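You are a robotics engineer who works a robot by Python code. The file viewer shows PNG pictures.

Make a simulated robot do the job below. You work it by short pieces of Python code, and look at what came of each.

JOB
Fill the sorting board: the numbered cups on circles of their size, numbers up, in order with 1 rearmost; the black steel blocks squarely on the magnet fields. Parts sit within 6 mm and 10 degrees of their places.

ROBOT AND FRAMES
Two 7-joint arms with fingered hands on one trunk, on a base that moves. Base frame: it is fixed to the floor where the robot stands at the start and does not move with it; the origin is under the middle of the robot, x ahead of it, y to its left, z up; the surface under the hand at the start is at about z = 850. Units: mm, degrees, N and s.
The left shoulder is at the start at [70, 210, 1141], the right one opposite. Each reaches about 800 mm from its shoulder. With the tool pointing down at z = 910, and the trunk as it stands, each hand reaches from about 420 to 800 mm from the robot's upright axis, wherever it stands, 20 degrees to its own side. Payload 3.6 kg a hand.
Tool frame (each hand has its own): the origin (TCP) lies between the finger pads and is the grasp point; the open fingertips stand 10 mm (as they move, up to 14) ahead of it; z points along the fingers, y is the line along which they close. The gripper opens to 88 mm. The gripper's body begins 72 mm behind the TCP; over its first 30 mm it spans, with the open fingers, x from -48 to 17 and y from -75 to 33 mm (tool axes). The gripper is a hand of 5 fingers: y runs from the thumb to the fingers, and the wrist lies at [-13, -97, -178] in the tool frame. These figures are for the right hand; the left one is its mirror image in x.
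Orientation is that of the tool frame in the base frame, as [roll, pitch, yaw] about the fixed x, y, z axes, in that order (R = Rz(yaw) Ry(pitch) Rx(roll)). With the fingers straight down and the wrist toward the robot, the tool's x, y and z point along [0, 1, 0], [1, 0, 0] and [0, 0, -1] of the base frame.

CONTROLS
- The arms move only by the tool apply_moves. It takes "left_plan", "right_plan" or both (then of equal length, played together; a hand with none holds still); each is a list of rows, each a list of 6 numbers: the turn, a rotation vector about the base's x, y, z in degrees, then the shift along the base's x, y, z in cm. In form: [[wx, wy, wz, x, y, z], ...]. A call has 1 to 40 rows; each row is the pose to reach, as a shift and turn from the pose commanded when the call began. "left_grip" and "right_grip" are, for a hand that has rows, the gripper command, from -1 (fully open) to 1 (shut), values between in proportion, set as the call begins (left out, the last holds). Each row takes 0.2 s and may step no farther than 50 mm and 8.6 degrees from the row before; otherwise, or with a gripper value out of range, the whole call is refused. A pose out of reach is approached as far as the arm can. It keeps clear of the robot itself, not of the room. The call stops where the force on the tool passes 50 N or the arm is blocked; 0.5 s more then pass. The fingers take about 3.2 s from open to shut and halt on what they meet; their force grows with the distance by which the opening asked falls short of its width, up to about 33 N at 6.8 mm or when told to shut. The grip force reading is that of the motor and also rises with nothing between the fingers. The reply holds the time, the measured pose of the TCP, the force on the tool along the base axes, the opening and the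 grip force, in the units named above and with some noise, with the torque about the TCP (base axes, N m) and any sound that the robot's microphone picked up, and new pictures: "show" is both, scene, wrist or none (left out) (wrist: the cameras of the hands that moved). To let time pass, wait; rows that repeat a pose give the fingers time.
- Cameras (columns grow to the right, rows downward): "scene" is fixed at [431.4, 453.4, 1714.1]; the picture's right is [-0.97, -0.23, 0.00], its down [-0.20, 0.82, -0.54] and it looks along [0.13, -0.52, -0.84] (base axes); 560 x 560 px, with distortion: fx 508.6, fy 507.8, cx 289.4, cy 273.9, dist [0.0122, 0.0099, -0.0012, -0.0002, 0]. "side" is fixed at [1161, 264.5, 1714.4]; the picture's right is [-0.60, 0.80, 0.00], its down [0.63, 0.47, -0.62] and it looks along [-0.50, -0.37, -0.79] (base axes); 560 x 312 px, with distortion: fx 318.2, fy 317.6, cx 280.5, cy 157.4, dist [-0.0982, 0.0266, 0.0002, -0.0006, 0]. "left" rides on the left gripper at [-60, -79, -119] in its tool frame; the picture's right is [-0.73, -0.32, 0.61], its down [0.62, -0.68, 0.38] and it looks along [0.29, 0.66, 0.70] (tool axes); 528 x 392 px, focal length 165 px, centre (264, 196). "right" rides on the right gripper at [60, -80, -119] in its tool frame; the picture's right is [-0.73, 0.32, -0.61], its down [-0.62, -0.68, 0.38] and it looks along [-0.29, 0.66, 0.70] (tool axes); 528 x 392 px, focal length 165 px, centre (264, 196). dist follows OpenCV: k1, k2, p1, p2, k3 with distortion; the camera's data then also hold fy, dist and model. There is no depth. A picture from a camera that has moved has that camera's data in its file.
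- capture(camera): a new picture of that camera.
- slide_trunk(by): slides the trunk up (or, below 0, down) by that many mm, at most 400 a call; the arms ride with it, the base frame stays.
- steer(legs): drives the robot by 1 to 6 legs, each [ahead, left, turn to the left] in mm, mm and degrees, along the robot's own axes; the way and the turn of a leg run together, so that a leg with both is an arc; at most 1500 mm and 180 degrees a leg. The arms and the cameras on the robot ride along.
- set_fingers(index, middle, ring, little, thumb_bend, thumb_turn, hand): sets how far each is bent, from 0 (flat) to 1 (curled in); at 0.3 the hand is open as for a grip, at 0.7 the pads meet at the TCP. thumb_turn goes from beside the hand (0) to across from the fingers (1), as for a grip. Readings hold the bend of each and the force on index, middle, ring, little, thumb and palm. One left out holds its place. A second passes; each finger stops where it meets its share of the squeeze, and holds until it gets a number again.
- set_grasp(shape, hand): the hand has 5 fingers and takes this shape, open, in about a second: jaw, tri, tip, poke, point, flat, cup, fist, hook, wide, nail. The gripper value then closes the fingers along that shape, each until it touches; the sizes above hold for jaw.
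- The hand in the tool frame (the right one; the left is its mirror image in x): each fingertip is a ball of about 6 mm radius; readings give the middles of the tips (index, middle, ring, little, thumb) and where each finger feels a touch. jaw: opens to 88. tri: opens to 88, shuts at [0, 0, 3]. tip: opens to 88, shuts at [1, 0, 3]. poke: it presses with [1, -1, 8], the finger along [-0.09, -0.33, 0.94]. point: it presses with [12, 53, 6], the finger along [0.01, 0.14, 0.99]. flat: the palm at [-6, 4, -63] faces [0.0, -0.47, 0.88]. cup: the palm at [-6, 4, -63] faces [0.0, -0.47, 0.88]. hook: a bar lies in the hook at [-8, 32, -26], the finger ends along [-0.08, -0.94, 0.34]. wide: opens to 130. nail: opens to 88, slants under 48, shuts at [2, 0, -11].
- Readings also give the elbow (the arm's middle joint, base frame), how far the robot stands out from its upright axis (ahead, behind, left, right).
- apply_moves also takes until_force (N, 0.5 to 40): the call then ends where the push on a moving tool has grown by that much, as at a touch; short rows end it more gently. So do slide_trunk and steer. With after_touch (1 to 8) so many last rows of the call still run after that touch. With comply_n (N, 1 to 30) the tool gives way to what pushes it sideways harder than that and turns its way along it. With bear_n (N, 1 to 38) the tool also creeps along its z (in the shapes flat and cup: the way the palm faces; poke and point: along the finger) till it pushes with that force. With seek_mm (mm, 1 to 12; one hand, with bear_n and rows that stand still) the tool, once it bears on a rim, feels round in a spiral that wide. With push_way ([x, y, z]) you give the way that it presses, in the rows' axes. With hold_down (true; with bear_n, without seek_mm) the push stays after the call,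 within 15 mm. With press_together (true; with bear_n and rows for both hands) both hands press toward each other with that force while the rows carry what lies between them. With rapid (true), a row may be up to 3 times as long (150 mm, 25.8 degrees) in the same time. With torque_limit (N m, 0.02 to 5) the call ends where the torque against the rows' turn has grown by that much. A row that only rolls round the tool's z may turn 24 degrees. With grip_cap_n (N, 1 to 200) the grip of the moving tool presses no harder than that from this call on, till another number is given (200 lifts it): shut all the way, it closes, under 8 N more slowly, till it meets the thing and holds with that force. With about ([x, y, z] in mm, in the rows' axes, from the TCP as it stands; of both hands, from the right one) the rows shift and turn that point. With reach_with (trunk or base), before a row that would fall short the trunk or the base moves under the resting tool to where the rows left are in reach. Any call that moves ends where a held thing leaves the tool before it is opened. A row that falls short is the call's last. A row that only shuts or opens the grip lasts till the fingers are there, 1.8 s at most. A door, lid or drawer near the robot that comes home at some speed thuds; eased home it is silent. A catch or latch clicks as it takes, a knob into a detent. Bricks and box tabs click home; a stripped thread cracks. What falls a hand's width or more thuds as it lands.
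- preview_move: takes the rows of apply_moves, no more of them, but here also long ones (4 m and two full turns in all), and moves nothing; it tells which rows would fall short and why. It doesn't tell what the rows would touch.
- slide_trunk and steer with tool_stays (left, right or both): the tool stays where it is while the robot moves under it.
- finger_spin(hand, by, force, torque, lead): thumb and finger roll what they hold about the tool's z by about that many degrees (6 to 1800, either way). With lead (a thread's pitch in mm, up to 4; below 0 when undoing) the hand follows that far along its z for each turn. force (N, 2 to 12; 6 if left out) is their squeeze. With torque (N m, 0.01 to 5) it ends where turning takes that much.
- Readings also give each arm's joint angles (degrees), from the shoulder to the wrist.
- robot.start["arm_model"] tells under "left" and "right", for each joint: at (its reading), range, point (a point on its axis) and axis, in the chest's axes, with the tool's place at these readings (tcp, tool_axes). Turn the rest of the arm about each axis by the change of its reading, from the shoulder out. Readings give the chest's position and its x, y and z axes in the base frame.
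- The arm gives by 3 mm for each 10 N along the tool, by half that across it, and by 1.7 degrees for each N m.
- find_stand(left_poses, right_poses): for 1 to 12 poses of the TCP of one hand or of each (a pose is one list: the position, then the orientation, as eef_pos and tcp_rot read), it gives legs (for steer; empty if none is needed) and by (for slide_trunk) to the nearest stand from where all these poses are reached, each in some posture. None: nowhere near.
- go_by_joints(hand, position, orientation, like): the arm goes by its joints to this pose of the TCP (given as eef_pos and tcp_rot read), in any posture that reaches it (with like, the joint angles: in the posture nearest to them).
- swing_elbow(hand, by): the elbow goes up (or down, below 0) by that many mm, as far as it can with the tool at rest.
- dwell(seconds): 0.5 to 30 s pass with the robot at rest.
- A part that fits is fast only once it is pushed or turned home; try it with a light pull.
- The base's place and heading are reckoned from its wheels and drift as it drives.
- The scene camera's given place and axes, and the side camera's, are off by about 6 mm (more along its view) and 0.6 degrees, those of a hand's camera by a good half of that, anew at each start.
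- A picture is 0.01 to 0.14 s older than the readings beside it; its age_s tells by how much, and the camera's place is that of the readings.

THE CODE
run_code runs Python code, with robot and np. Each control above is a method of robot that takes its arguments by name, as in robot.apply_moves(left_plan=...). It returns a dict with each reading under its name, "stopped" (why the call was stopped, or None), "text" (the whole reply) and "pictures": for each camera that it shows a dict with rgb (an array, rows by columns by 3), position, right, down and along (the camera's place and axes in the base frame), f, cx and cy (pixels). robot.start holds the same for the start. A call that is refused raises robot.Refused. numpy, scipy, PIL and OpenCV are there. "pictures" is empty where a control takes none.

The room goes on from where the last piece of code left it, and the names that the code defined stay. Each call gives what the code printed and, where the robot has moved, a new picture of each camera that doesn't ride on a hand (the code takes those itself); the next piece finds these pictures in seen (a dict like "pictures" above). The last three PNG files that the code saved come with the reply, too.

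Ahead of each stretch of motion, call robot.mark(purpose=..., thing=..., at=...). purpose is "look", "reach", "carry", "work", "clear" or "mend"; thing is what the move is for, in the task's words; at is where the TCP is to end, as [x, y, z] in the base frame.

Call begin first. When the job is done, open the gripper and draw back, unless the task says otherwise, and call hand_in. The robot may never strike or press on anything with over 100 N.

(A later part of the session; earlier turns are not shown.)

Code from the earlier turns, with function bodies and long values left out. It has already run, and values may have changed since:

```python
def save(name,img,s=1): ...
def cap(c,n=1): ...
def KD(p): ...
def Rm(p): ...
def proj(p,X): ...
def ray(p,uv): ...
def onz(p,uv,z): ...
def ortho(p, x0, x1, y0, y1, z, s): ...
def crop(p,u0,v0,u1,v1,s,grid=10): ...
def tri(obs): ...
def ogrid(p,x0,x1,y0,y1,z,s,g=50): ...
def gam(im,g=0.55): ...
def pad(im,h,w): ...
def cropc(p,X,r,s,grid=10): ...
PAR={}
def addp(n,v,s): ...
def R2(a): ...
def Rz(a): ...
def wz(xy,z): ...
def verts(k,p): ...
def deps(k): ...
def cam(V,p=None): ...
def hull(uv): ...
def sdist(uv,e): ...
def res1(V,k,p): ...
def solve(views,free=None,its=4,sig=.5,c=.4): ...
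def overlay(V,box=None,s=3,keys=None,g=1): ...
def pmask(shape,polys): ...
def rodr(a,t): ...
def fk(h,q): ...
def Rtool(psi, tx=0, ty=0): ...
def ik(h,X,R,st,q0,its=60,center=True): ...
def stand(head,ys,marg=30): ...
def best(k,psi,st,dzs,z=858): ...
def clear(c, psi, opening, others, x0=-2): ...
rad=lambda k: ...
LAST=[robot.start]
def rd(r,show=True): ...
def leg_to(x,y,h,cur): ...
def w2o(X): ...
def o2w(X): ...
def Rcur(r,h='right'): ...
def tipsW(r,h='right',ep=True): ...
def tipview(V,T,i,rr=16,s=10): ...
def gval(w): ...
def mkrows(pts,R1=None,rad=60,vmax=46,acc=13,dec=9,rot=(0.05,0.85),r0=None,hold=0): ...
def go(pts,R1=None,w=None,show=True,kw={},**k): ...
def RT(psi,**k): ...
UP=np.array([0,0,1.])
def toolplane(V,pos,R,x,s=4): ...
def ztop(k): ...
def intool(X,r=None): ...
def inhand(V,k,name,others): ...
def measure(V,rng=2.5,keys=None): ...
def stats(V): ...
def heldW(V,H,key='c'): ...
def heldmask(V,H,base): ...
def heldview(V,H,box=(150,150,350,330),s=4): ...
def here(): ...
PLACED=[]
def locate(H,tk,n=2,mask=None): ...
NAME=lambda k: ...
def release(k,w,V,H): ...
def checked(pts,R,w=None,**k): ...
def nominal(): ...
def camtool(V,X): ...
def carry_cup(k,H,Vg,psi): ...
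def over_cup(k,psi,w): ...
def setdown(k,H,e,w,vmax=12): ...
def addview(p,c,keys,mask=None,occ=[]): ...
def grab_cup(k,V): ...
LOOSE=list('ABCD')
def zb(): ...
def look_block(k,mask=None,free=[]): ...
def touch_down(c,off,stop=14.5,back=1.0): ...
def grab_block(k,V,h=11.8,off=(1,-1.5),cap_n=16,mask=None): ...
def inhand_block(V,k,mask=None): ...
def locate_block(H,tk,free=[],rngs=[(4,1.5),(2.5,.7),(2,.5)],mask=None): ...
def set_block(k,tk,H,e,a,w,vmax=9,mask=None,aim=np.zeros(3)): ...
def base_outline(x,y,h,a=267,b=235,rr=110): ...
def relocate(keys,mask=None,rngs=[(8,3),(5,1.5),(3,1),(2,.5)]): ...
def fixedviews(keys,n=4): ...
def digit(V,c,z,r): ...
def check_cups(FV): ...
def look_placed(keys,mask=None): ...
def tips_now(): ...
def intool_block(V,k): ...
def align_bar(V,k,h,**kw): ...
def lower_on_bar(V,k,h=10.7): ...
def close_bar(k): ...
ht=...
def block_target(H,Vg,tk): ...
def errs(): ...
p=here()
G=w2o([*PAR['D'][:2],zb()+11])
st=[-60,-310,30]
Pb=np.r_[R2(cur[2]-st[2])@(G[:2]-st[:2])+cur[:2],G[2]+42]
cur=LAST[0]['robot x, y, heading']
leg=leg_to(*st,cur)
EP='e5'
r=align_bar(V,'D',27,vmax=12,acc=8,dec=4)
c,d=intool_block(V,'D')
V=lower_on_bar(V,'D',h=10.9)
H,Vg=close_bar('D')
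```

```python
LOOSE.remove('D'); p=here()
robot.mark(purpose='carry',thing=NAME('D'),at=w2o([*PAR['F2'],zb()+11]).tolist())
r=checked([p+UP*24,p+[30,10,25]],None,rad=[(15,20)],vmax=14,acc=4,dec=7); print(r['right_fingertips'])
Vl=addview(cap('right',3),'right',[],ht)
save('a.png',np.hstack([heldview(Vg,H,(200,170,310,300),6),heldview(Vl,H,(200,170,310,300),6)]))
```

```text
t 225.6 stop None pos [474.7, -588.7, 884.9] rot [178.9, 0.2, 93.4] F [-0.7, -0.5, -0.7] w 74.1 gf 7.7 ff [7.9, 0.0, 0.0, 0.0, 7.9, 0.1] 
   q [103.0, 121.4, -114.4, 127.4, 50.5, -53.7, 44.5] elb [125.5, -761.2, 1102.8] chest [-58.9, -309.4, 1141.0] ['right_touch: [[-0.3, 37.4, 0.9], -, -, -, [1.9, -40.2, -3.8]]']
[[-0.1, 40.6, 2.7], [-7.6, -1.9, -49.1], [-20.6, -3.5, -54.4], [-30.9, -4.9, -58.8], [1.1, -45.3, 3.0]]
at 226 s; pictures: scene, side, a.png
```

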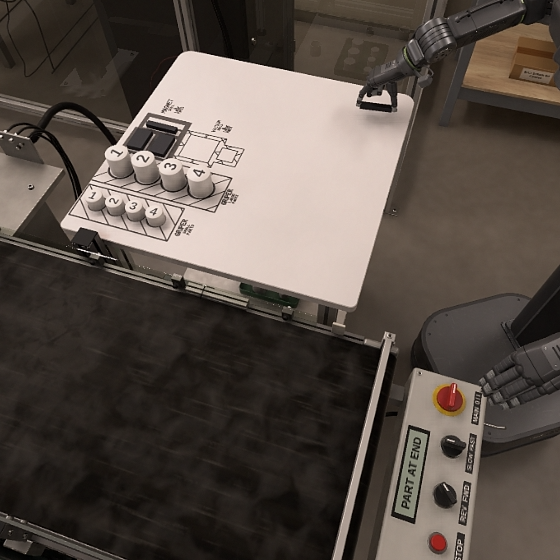

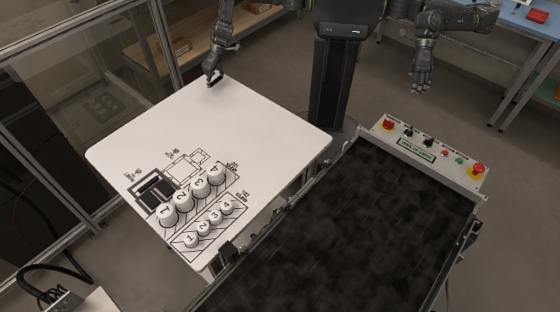

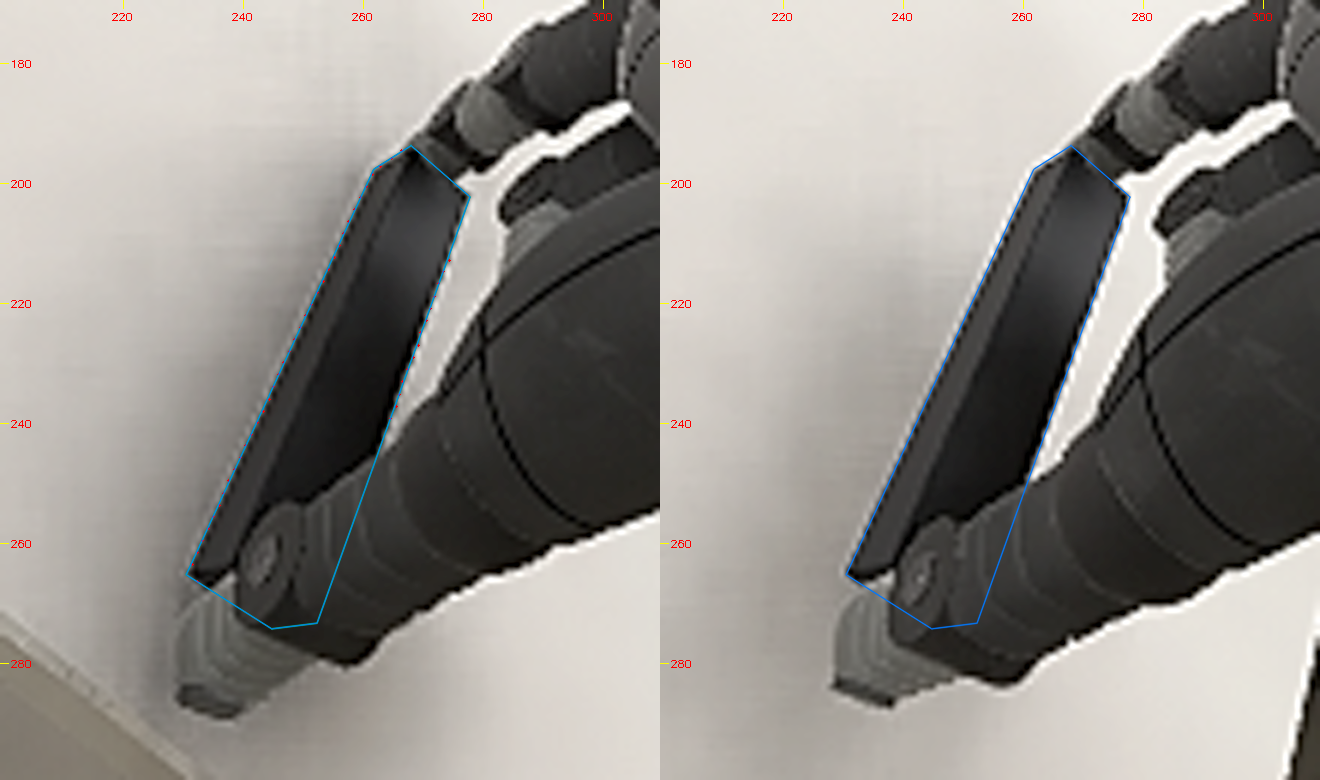

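```python
cur=LAST[0]['robot x, y, heading']; tw=w2o([92,-388]); leg=leg_to(tw[0],tw[1],55.5-PAR[EP][2],cur); print(cur,tw,leg)
r=rd(robot.steer(legs=[leg])); print(r['text'][-260:])
assert not r['stopped'] and r['right_finger forces'][0]>4
addp('e6',PAR['e5'],[15,15,1]); EP='e6'
Vm=relocate(['F2','A_p','L4','L3','L2','S4'],mask=heldmask(Vl,H,ht),rngs=[(4,2),(3,1.5),(2,1),(1.5,.5)])
save('b.png',overlay(Vm,(100,20,340,300),4,keys=Vm['keys']+Vm['occ']))
assert all(s[1]<1 for s in stats(Vm).values()) and np.abs(PAR[EP][:2]).max()<20
T,R=block_target(H,Vg,'F2'); p=here()
r=checked([T+[-70,0,42],T+UP*27],R,rad=60,rot=(.1,.85),acc=9,dec=6)
V,e,a=locate_block(H,'F2',free=[EP],mask=ht)
save('a.png',heldview(V,H,(100,100,340,340),4.5))
```

```text
[-59.3, -309.1, 29.8] [  88.76 -391.52] [53.78813221362808, -162.1762433984443, 25.499540048829967]
t 227.8 stop None pos [690.8, -408.4, 885.0] rot [179.1, 0.0, 119.0] F [-0.1, -0.6, -1.4] w 74.3 gf 7.7 ff [7.3, 0.1, 0.1, 0.0, 7.0, 0.0] 
   q [102.9, 121.2, -114.2, 127.1, 51.2, -53.7, 44.3] elb [456.1, -714.9, 1100.7] chest [89.4, -389.5, 1142.0] ['right_touch: [[0.1, 37.6, 0.3], -, -, -, [0.0, -40.0, -4.4]]']
0.7]
trunk travel left (down, up): [-678.0, 262.0]
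robot x, y, heading: [85.0, -392.0, 55.4]
stands out: [485.0, 267.0, 563.0, 563.0]
chest position: [89.4, -389.5, 1142.0]
chest axes: [[0.565, 0.8251, -0.0013], [-0.8251, 0.565, 0.0011], [0.0017, 0.0005, 1.0]]
e6 [ 1.97  4.37 -0.55] j [-0.   -0.01 -0.11  0.02  0.05 -0.02] {'A_p': (10, 0.3), 'L4': (8, 0.46)} base [  84.2  -380.76]
t 231.5 stop None pos [969.6, -438.0, 888.0] rot [178.9, 0.0, 86.7] F [-0.4, -0.6, -2.1] w 74.8 gf 7.5 ff [7.2, 0.0, 0.1, 0.0, 7.0, 0.1] 
   q [94.8, 76.1, -117.7, 47.2, 81.8, -42.0, 41.2] elb [597.4, -533.3, 1135.6] chest [88.8, -390.5, 1142.2] ['right_touch: [[0.3, 37.1, 1.0], -, -, -, [0.3, -40.6, -2.4]]']
held - target [-0.11 -3.42 27.09] yaw 0.6 j [-0.   -0.02 -0.87  0.07  0.06 -0.01] {'L1': (10, 1.26), 'M1': (33, 0.41), 'M2': (30, 0.77), 'F1': (6, 0.23), 'F2': (7, 1.08), 'B_p': (64, 0.49), 'A_p': (65, 0.29), 'C_p': (12, 0.84)}
at 232 s; pictures: scene, side, b.png, a.png
```

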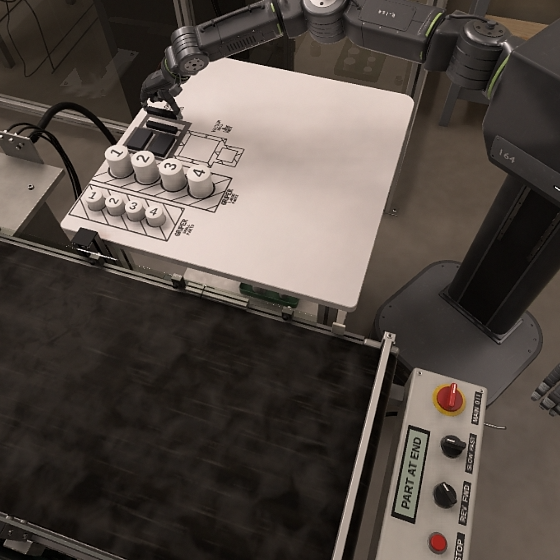

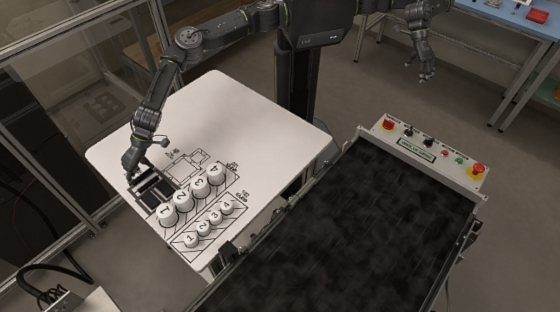

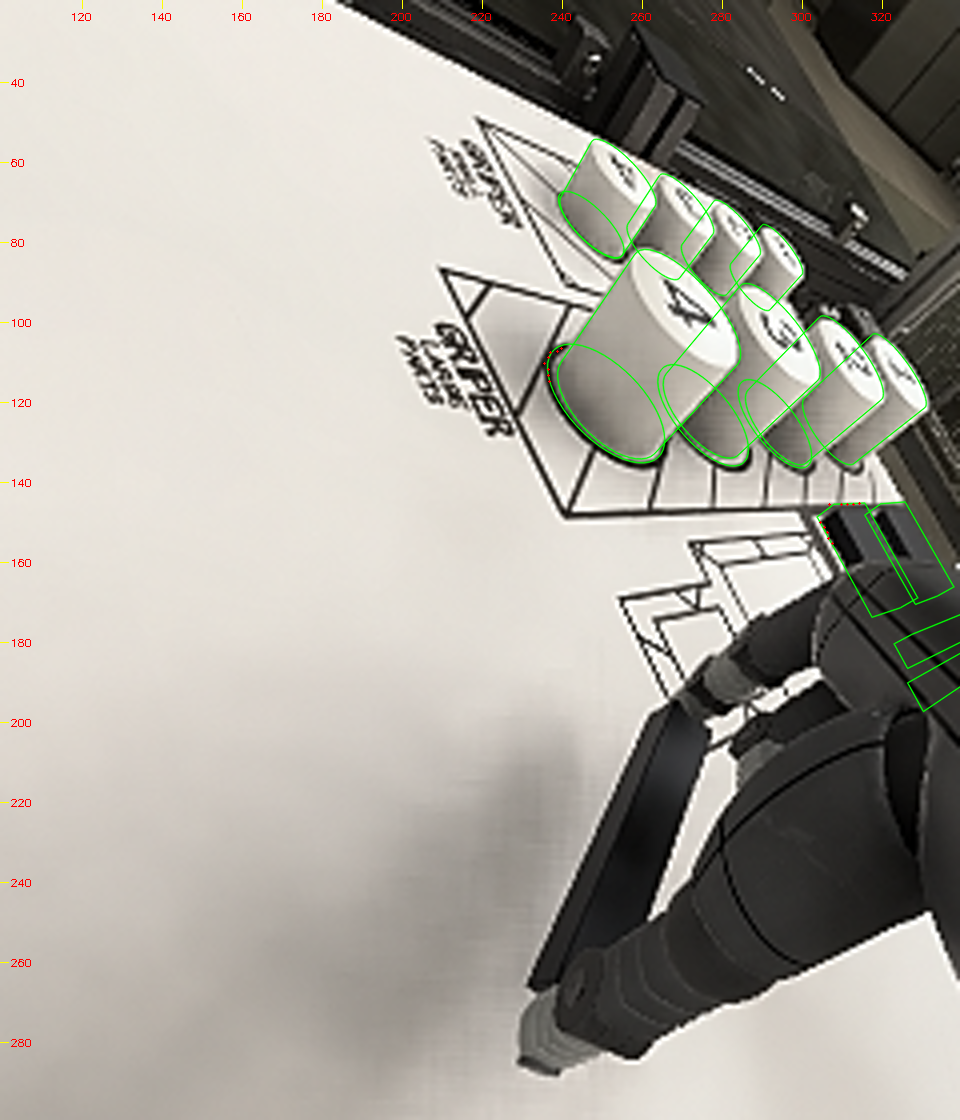

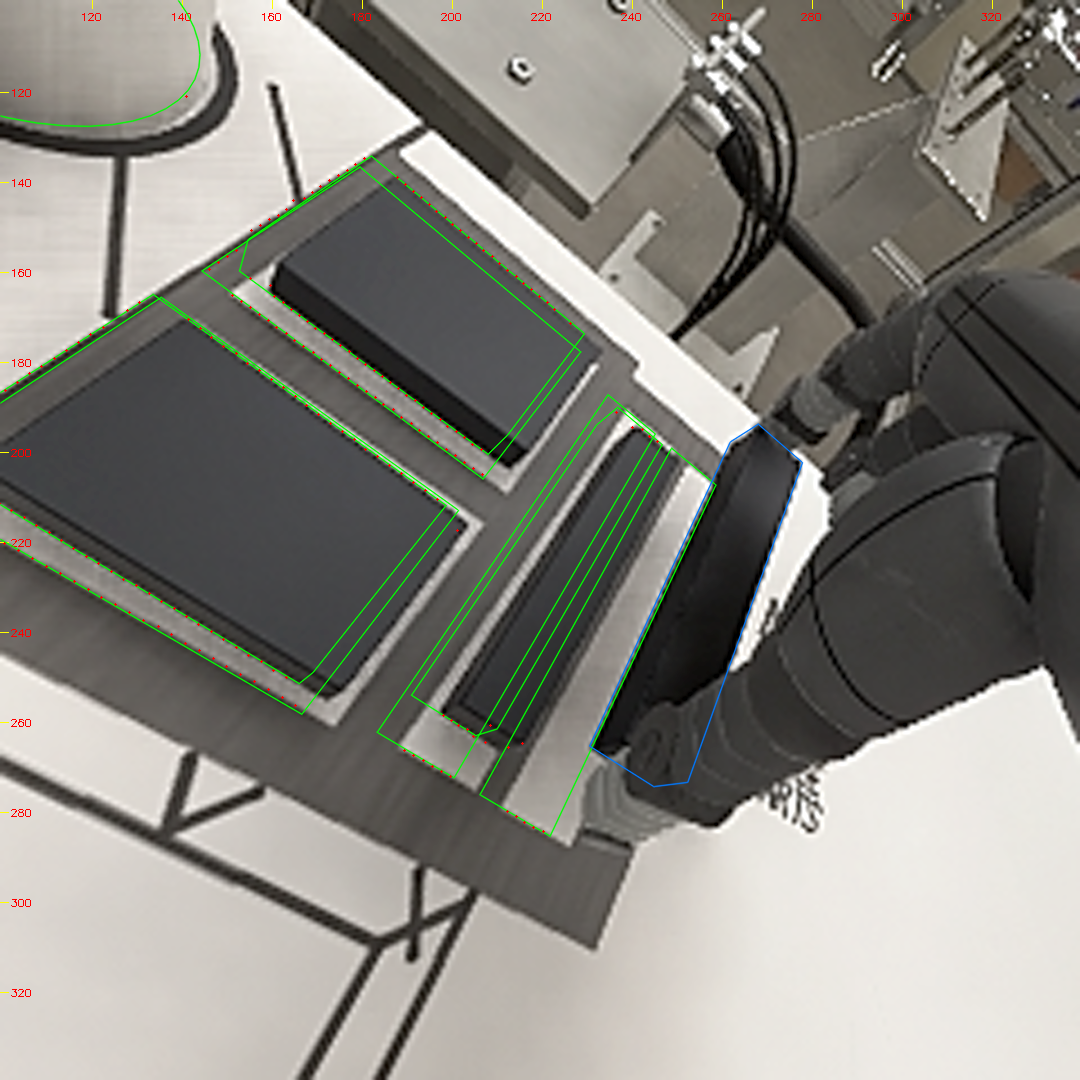

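```python
PAR[EP][1]+=6
V,e,a=locate_block(H,'F2',free=[EP],mask=ht,rngs=[(2,1),(1.5,.5),(1.5,.4)])
save('a.png',heldview(V,H,(100,100,340,340),4.5))
```

```text
held - target [ 0.57  2.54 27.23] yaw 0.84 j [-0.    0.   -0.5   0.11  0.2  -0.  ] {'L1': (34, 0.29), 'L2': (23, 0.53), 'M1': (38, 0.41), 'M2': (48, 0.63), 'F1': (17, 0.66), 'F2': (41, 0.4), 'B_p': (85, 0.17), 'A_p': (84, 0.28), 'C_p': (56, 0.18)}
at 232 s; pictures: a.png
```

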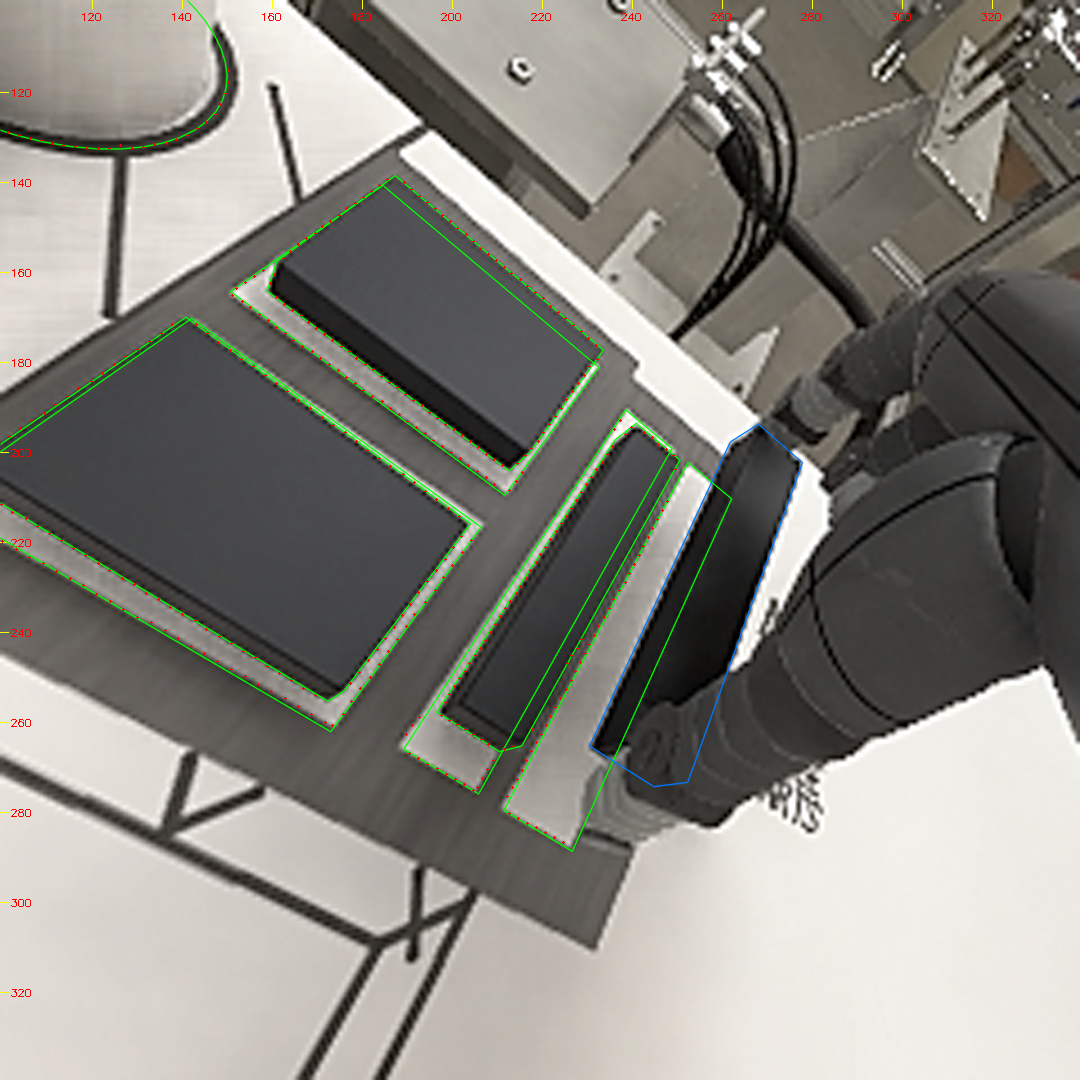

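```python
_lb=locate_block
def locate_block(H,tk,free=[],rngs=[(2.5,1),(1.5,.5),(1.5,.4)],mask=None): return _lb(H,tk,free,rngs,mask)
set_block('D','F2',H,e,a,88,mask=ht,aim=np.array([0,-.4,-.3]))
V=look_placed(['D_p'],ht); errs(); print(LAST[0]['right_fingertips'],intool_block(V,'D_p')[0])
save('a.png',overlay(V,(150,150,320,320),5))
```

```text
t 233.1 stop None pos [969.2, -437.6, 859.5] rot [179.1, 0.1, 85.9] F [-0.6, 0.7, -0.4] w 75.0 gf 8.0 ff [7.8, 0.1, 0.0, 0.0, 7.6, 0.0] 
   q [89.0, 74.1, -117.7, 44.5, 84.7, -38.2, 42.7] elb [599.8, -524.7, 1127.5] chest [88.6, -390.4, 1142.2] ['right_touch: [[-0.7, 37.9, 0.9], -, -, -, [0.8, -40.0, -3.0]]']
held - target [-0.03  1.86 -0.79] yaw 0.0 j [-0.48 -1.33 -0.08  0.24  0.04 -0.04] {'L1': (35, 0.29), 'L2': (17, 0.72), 'M1': (38, 0.38), 'M2': (49, 0.69), 'F1': (15, 0.74), 'B_p': (64, 0.21), 'A_p': (86, 0.25), 'C_p': (49, 0.15)}
t 235.5 stop None pos [969.1, -437.5, 859.4] rot [179.1, 0.1, 85.9] F [-0.5, 0.0, 0.0] w 82.8 gf 0.0 ff [0.0, 0.0, 0.0, 0.0, 0.0, 0.0] 
   q [89.0, 74.1, -117.7, 44.5, 84.7, -38.2, 42.7] elb [599.8, -524.7, 1127.5] chest [88.6, -390.4, 1142.2] []
{'L1': (35, 0.3), 'L2': (17, 0.72), 'M1': (38, 0.37), 'M2': (49, 0.68), 'F1': (14, 0.71), 'B_p': (64, 0.45), 'A_p': (86, 0.25), 'C_p': (50, 0.13), 'D_p': (17, 0.15)} [-0.39 -1.38 -0.07  0.27  0.08 -0.05]
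B_p [ 0.31 -0.52] 0.7
A_p [-1.11  0.38] -0.2
C_p [-1.08 -0.65] -0.4
D_p [-0.86  2.42] -0.8
[[-0.4, 49.6, 2.3], [-7.5, -2.8, -40.2], [-21.8, -5.2, -47.3], [-31.0, -7.2, -52.1], [0.3, -50.0, 1.3]] [ 0.31 -3.02 10.07]
at 236 s; pictures: scene, side, c.png, a.png
```

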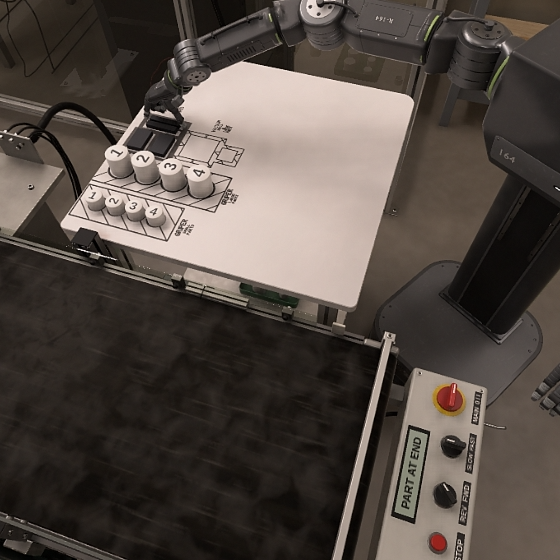

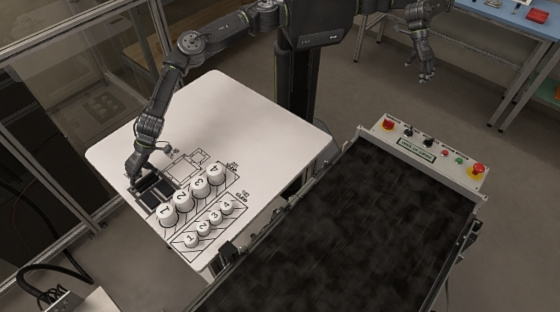

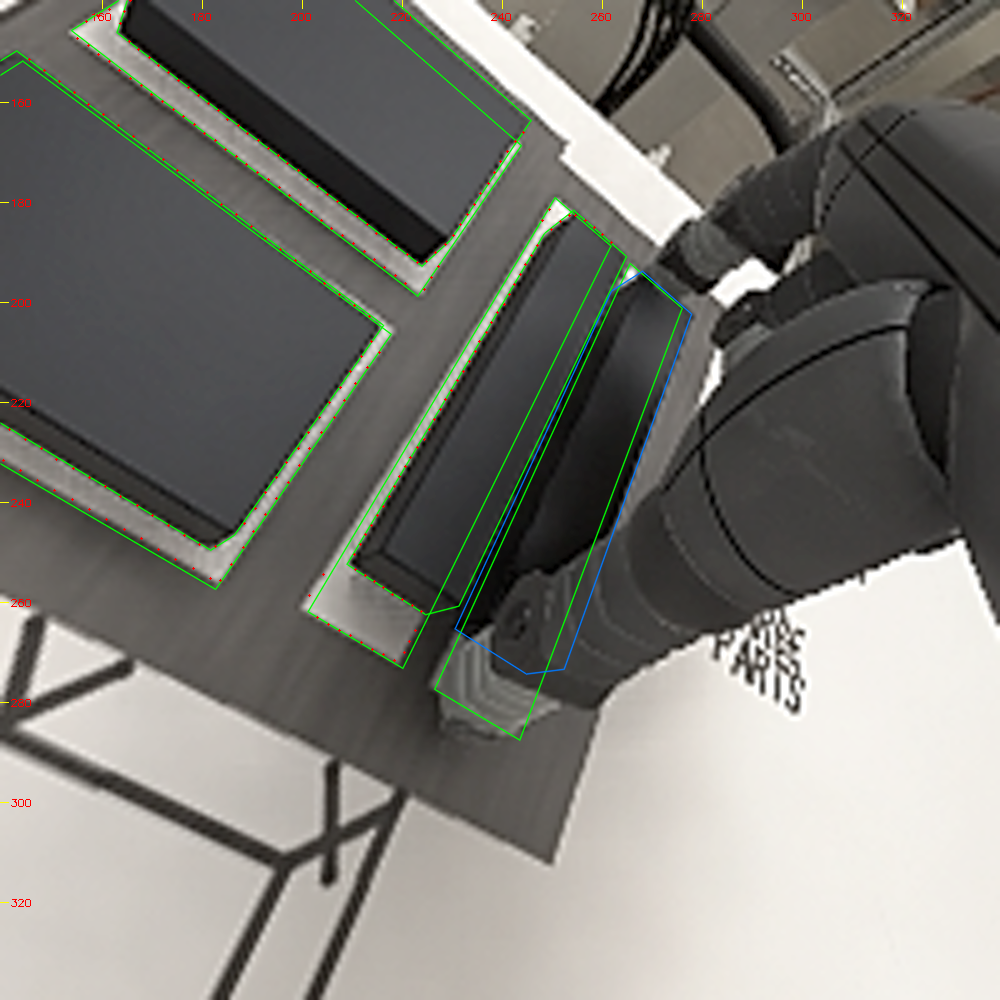

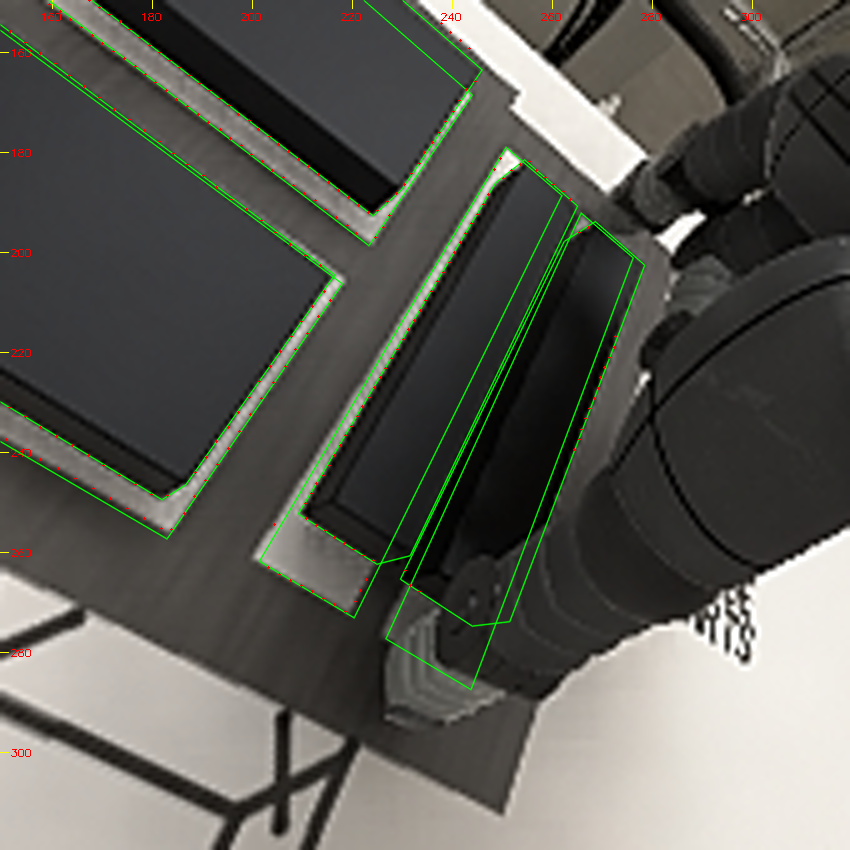

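```python
p=here(); E=np.array([760,-450,1000.])
robot.mark(purpose='clear',thing='sorting board',at=E.tolist())
r=checked([p+[-3,0,55],E],None,rad=[(28,50)],acc=3.5,dec=9)
FV=fixedviews([k for k in PLACED if k[0] in 'ABCD'],6); check_cups(FV)
Vf=look_placed([],ht); Vf=look_placed(['A_p','B_p','C_p','D_p'],ht); errs()
save('a.png',np.hstack([crop(FV[0]['p'],75,105,235,245,5),crop(FV[1]['p'],120,135,255,275,5)]))
save('b.png',np.hstack([overlay(FV[0],(75,105,235,245),5,keys=PLACED),overlay(FV[1],(120,135,255,275),5,keys=PLACED)]))
save('c.png',np.hstack([crop(Vf['p'],130,60,300,230,4),overlay(Vf,(130,60,300,230),4,keys=PLACED)]))
print(r['text'])
```

```text
t 239.6 stop None pos [761.1, -451.2, 998.8] rot [178.8, 0.2, 85.8] F [-0.7, -0.2, 0.4] w 82.9 gf 0.0 ff [0.0, 0.1, 0.0, 0.0, 0.0, 0.0] 
   q [94.0, 112.8, -86.2, 117.6, 57.6, -80.8, 65.2] elb [491.9, -693.6, 1136.9] chest [88.3, -389.9, 1143.1] []
l1 digit off [-2.55  0.5 ] error scene/side [array([-0.13, -1.56]), array([-1.1 , -1.04])] at release [-0.39 -1.36]
l2 digit off [-1.27  0.12] error scene/side [array([ 0.88, -2.14]), array([-0.51, -1.5 ])] at release [ 0.96 -1.58]
l3 digit off [-1.74 -1.18] error scene/side [array([0.08, 0.35]), array([-1.23,  0.75])] at release [0.13 0.86]
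l4 digit off [-1.05 -1.  ] error scene/side [array([-0.8 , -1.44]), array([-1.84, -1.04])] at release [-0.05 -1.7 ]
s1 digit off [-0.17  1.64] error scene/side [array([ 1.09, -0.66]), array([ 0.19, -0.03])] at release [ 1.28 -0.49]
s2 digit off [-1.66  0.66] error scene/side [array([ 0.45, -0.79]), array([-1.08, -0.38])] at release [-1.15 -0.4 ]
s3 digit off [-1.1   0.21] error scene/side [array([0.01, 0.03]), array([-0.86,  0.68])] at release [-0.25 -0.83]
s4 digit off [-1.23  0.8 ] error scene/side [array([-0.99, -1.28]), array([-1.56, -0.95])] at release [-0.41 -1.  ]
{'L3': (27, 0.13), 'L4': (24, 0.57), 'B_p': (52, 0.19), 'A_p': (61, 0.59), 'C_p': (20, 0.22), 'D_p': (20, 0.25)} [ 0.12 -0.56  0.12  0.01  0.16 -0.27]
{'L3': (27, 0.15), 'L4': (24, 0.6), 'F2': (6, 0.37), 'B_p': (52, 0.18), 'A_p': (60, 0.5), 'C_p': (18, 0.07), 'D_p': (19, 0.41)} [ 0.36 -0.54 -0.07 -0.01  0.15 -0.2 ]
B_p [ 0.22 -0.18] 0.6
A_p [-0.34  0.72] -0.7
C_p [-1.1  -0.73] -0.9
D_p [-0.69  3.25] -0.7
time_s: 239.6
left_eef_pos: [125.2, 93.4, 1028.8]
left_tcp_rot: [-179.9, 0.0, 145.6]
left_contact_force: [-0.3, 0.0, 0.4]
left_moment: [0.03, 0.03, -0.02]
left_grip_width: 87.7
left_grip_force: 0.1
left_shape: jaw
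left_bend: [0.3, 0.3, 0.3, 0.3, 0.3, 0.97]
left_finger forces: [0.0, 0.1, 0.0, 0.0, 0.1, 0.1]
left_fingertips: [[-5.6, 49.7, 2.5], [8.6, 49.6, 2.9], [22.6, 50.3, 0.2], [35.9, 48.4, -15.6], [-0.2, -49.8, 1.0]]
left_joint angles: [99.1, 75.9, -84.2, 138.9, 69.5, -81.3, 64.3]
left_elbow: [-229.2, 36.6, 1162.1]
right_eef_pos: [761.1, -451.2, 998.8]
right_tcp_rot: [178.8, 0.2, 85.8]
right_contact_force: [-0.7, -0.2, 0.4]
right_moment: [0.0, -0.02, 0.02]
right_grip_width: 82.9
right_grip_force: 0.0
right_shape: tip
right_bend: [0.3, 0.93, 0.95, 0.96, 0.34, 0.97]
right_finger forces: [0.0, 0.1, 0.0, 0.0, 0.0, 0.0]
right_fingertips: [[-0.4, 49.6, 2.3], [-7.5, -2.8, -40.2], [-21.8, -5.2, -47.3], [-31.0, -7.2, -52.1], [0.3, -50.0, 1.3]]
right_joint angles: [94.0, 112.8, -86.2, 117.6, 57.6, -80.8, 65.2]
right_elbow: [491.9, -693.6, 1136.9]
right joints allow a turn about the tool's z of: [110.0, -100.0]
trunk travel left (down, up): [-678.0, 262.0]
robot x, y, heading: [85.0, -392.0, 55.4]
stands out: [485.0, 267.0, 564.0, 642.0]
chest position: [88.3, -389.9, 1143.1]
chest axes: [[0.565, 0.8251, -0.0013], [-0.8251, 0.565, 0.0006], [0.0012, 0.0007, 1.0]]
at 240 s; pictures: scene, side, a.png, b.png, c.png
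```

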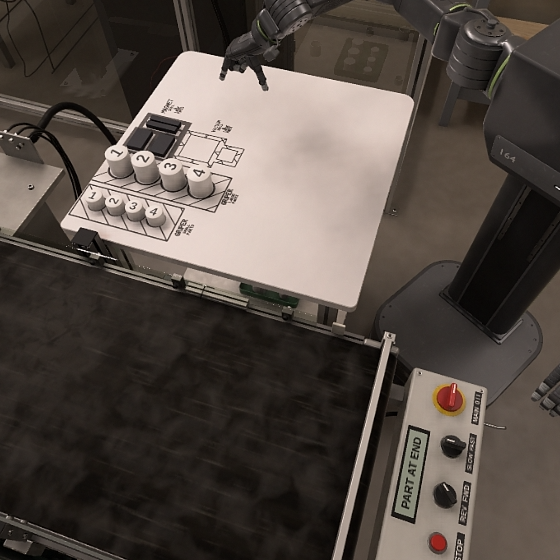

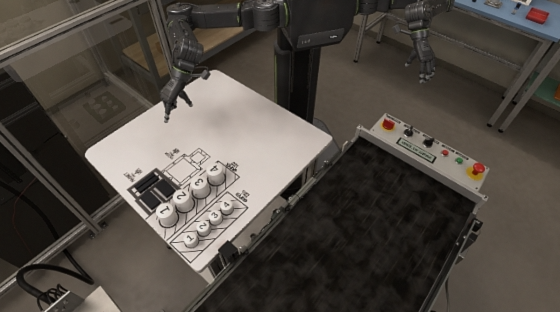

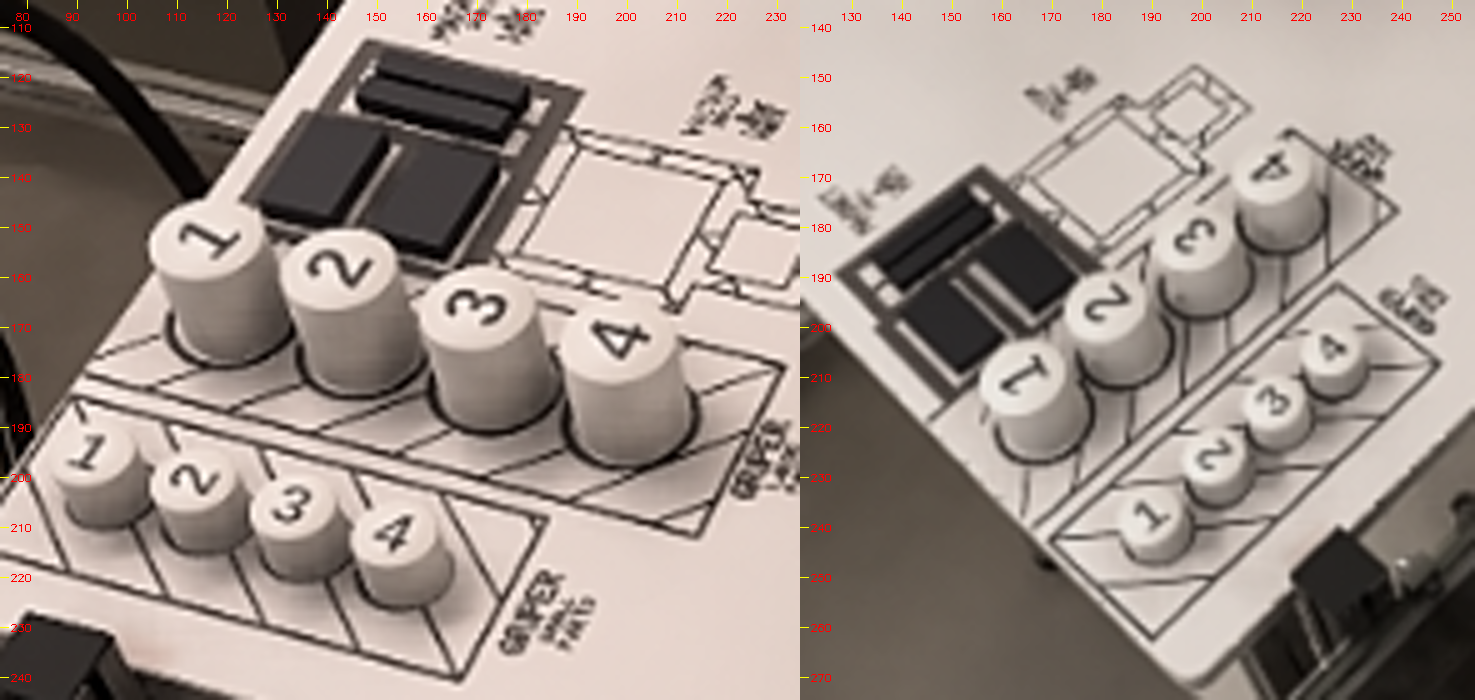

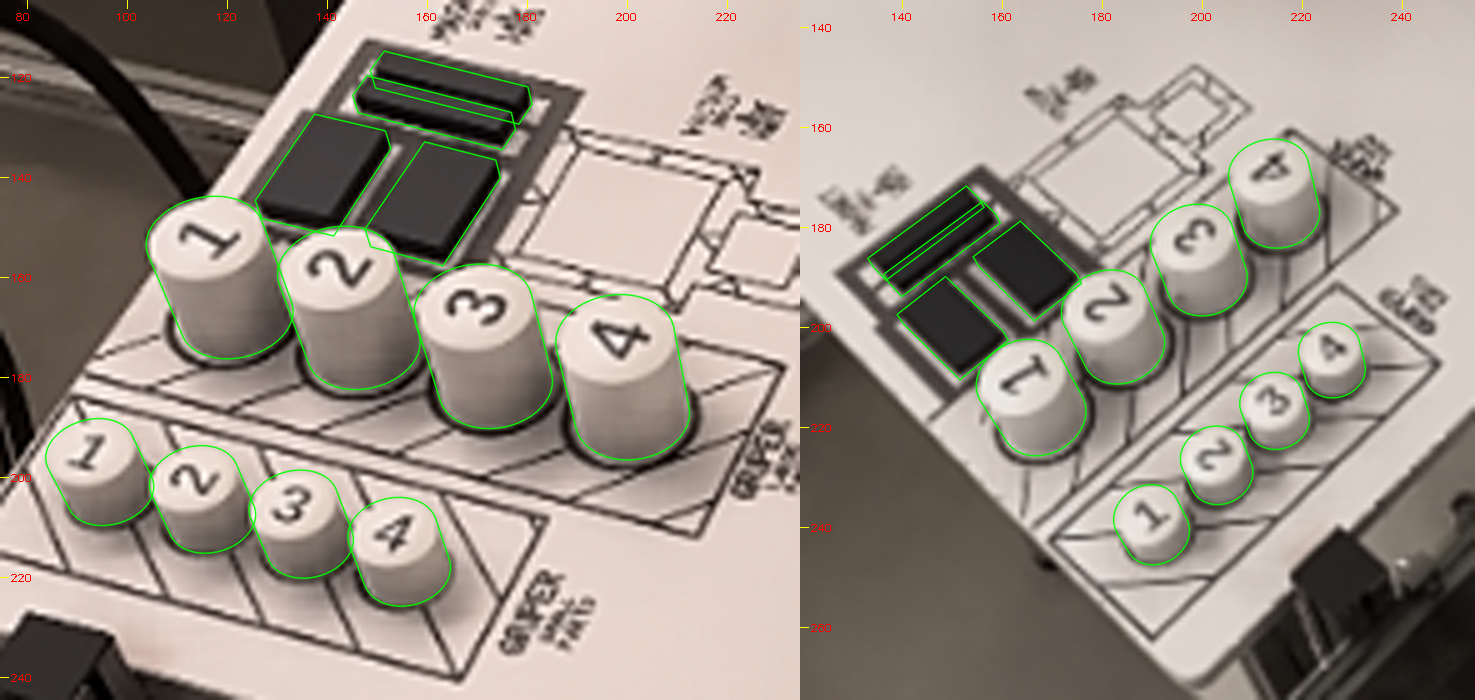

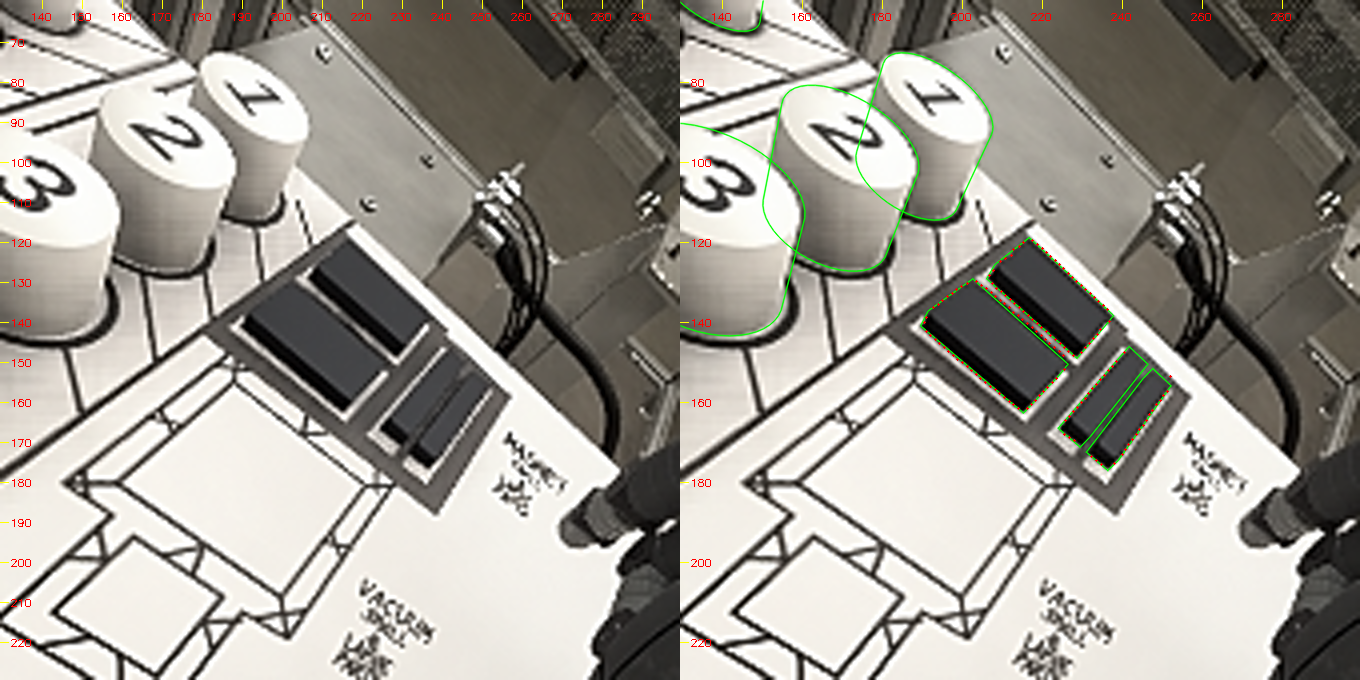

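Request:
hand_in()

```text
Handed in.
```

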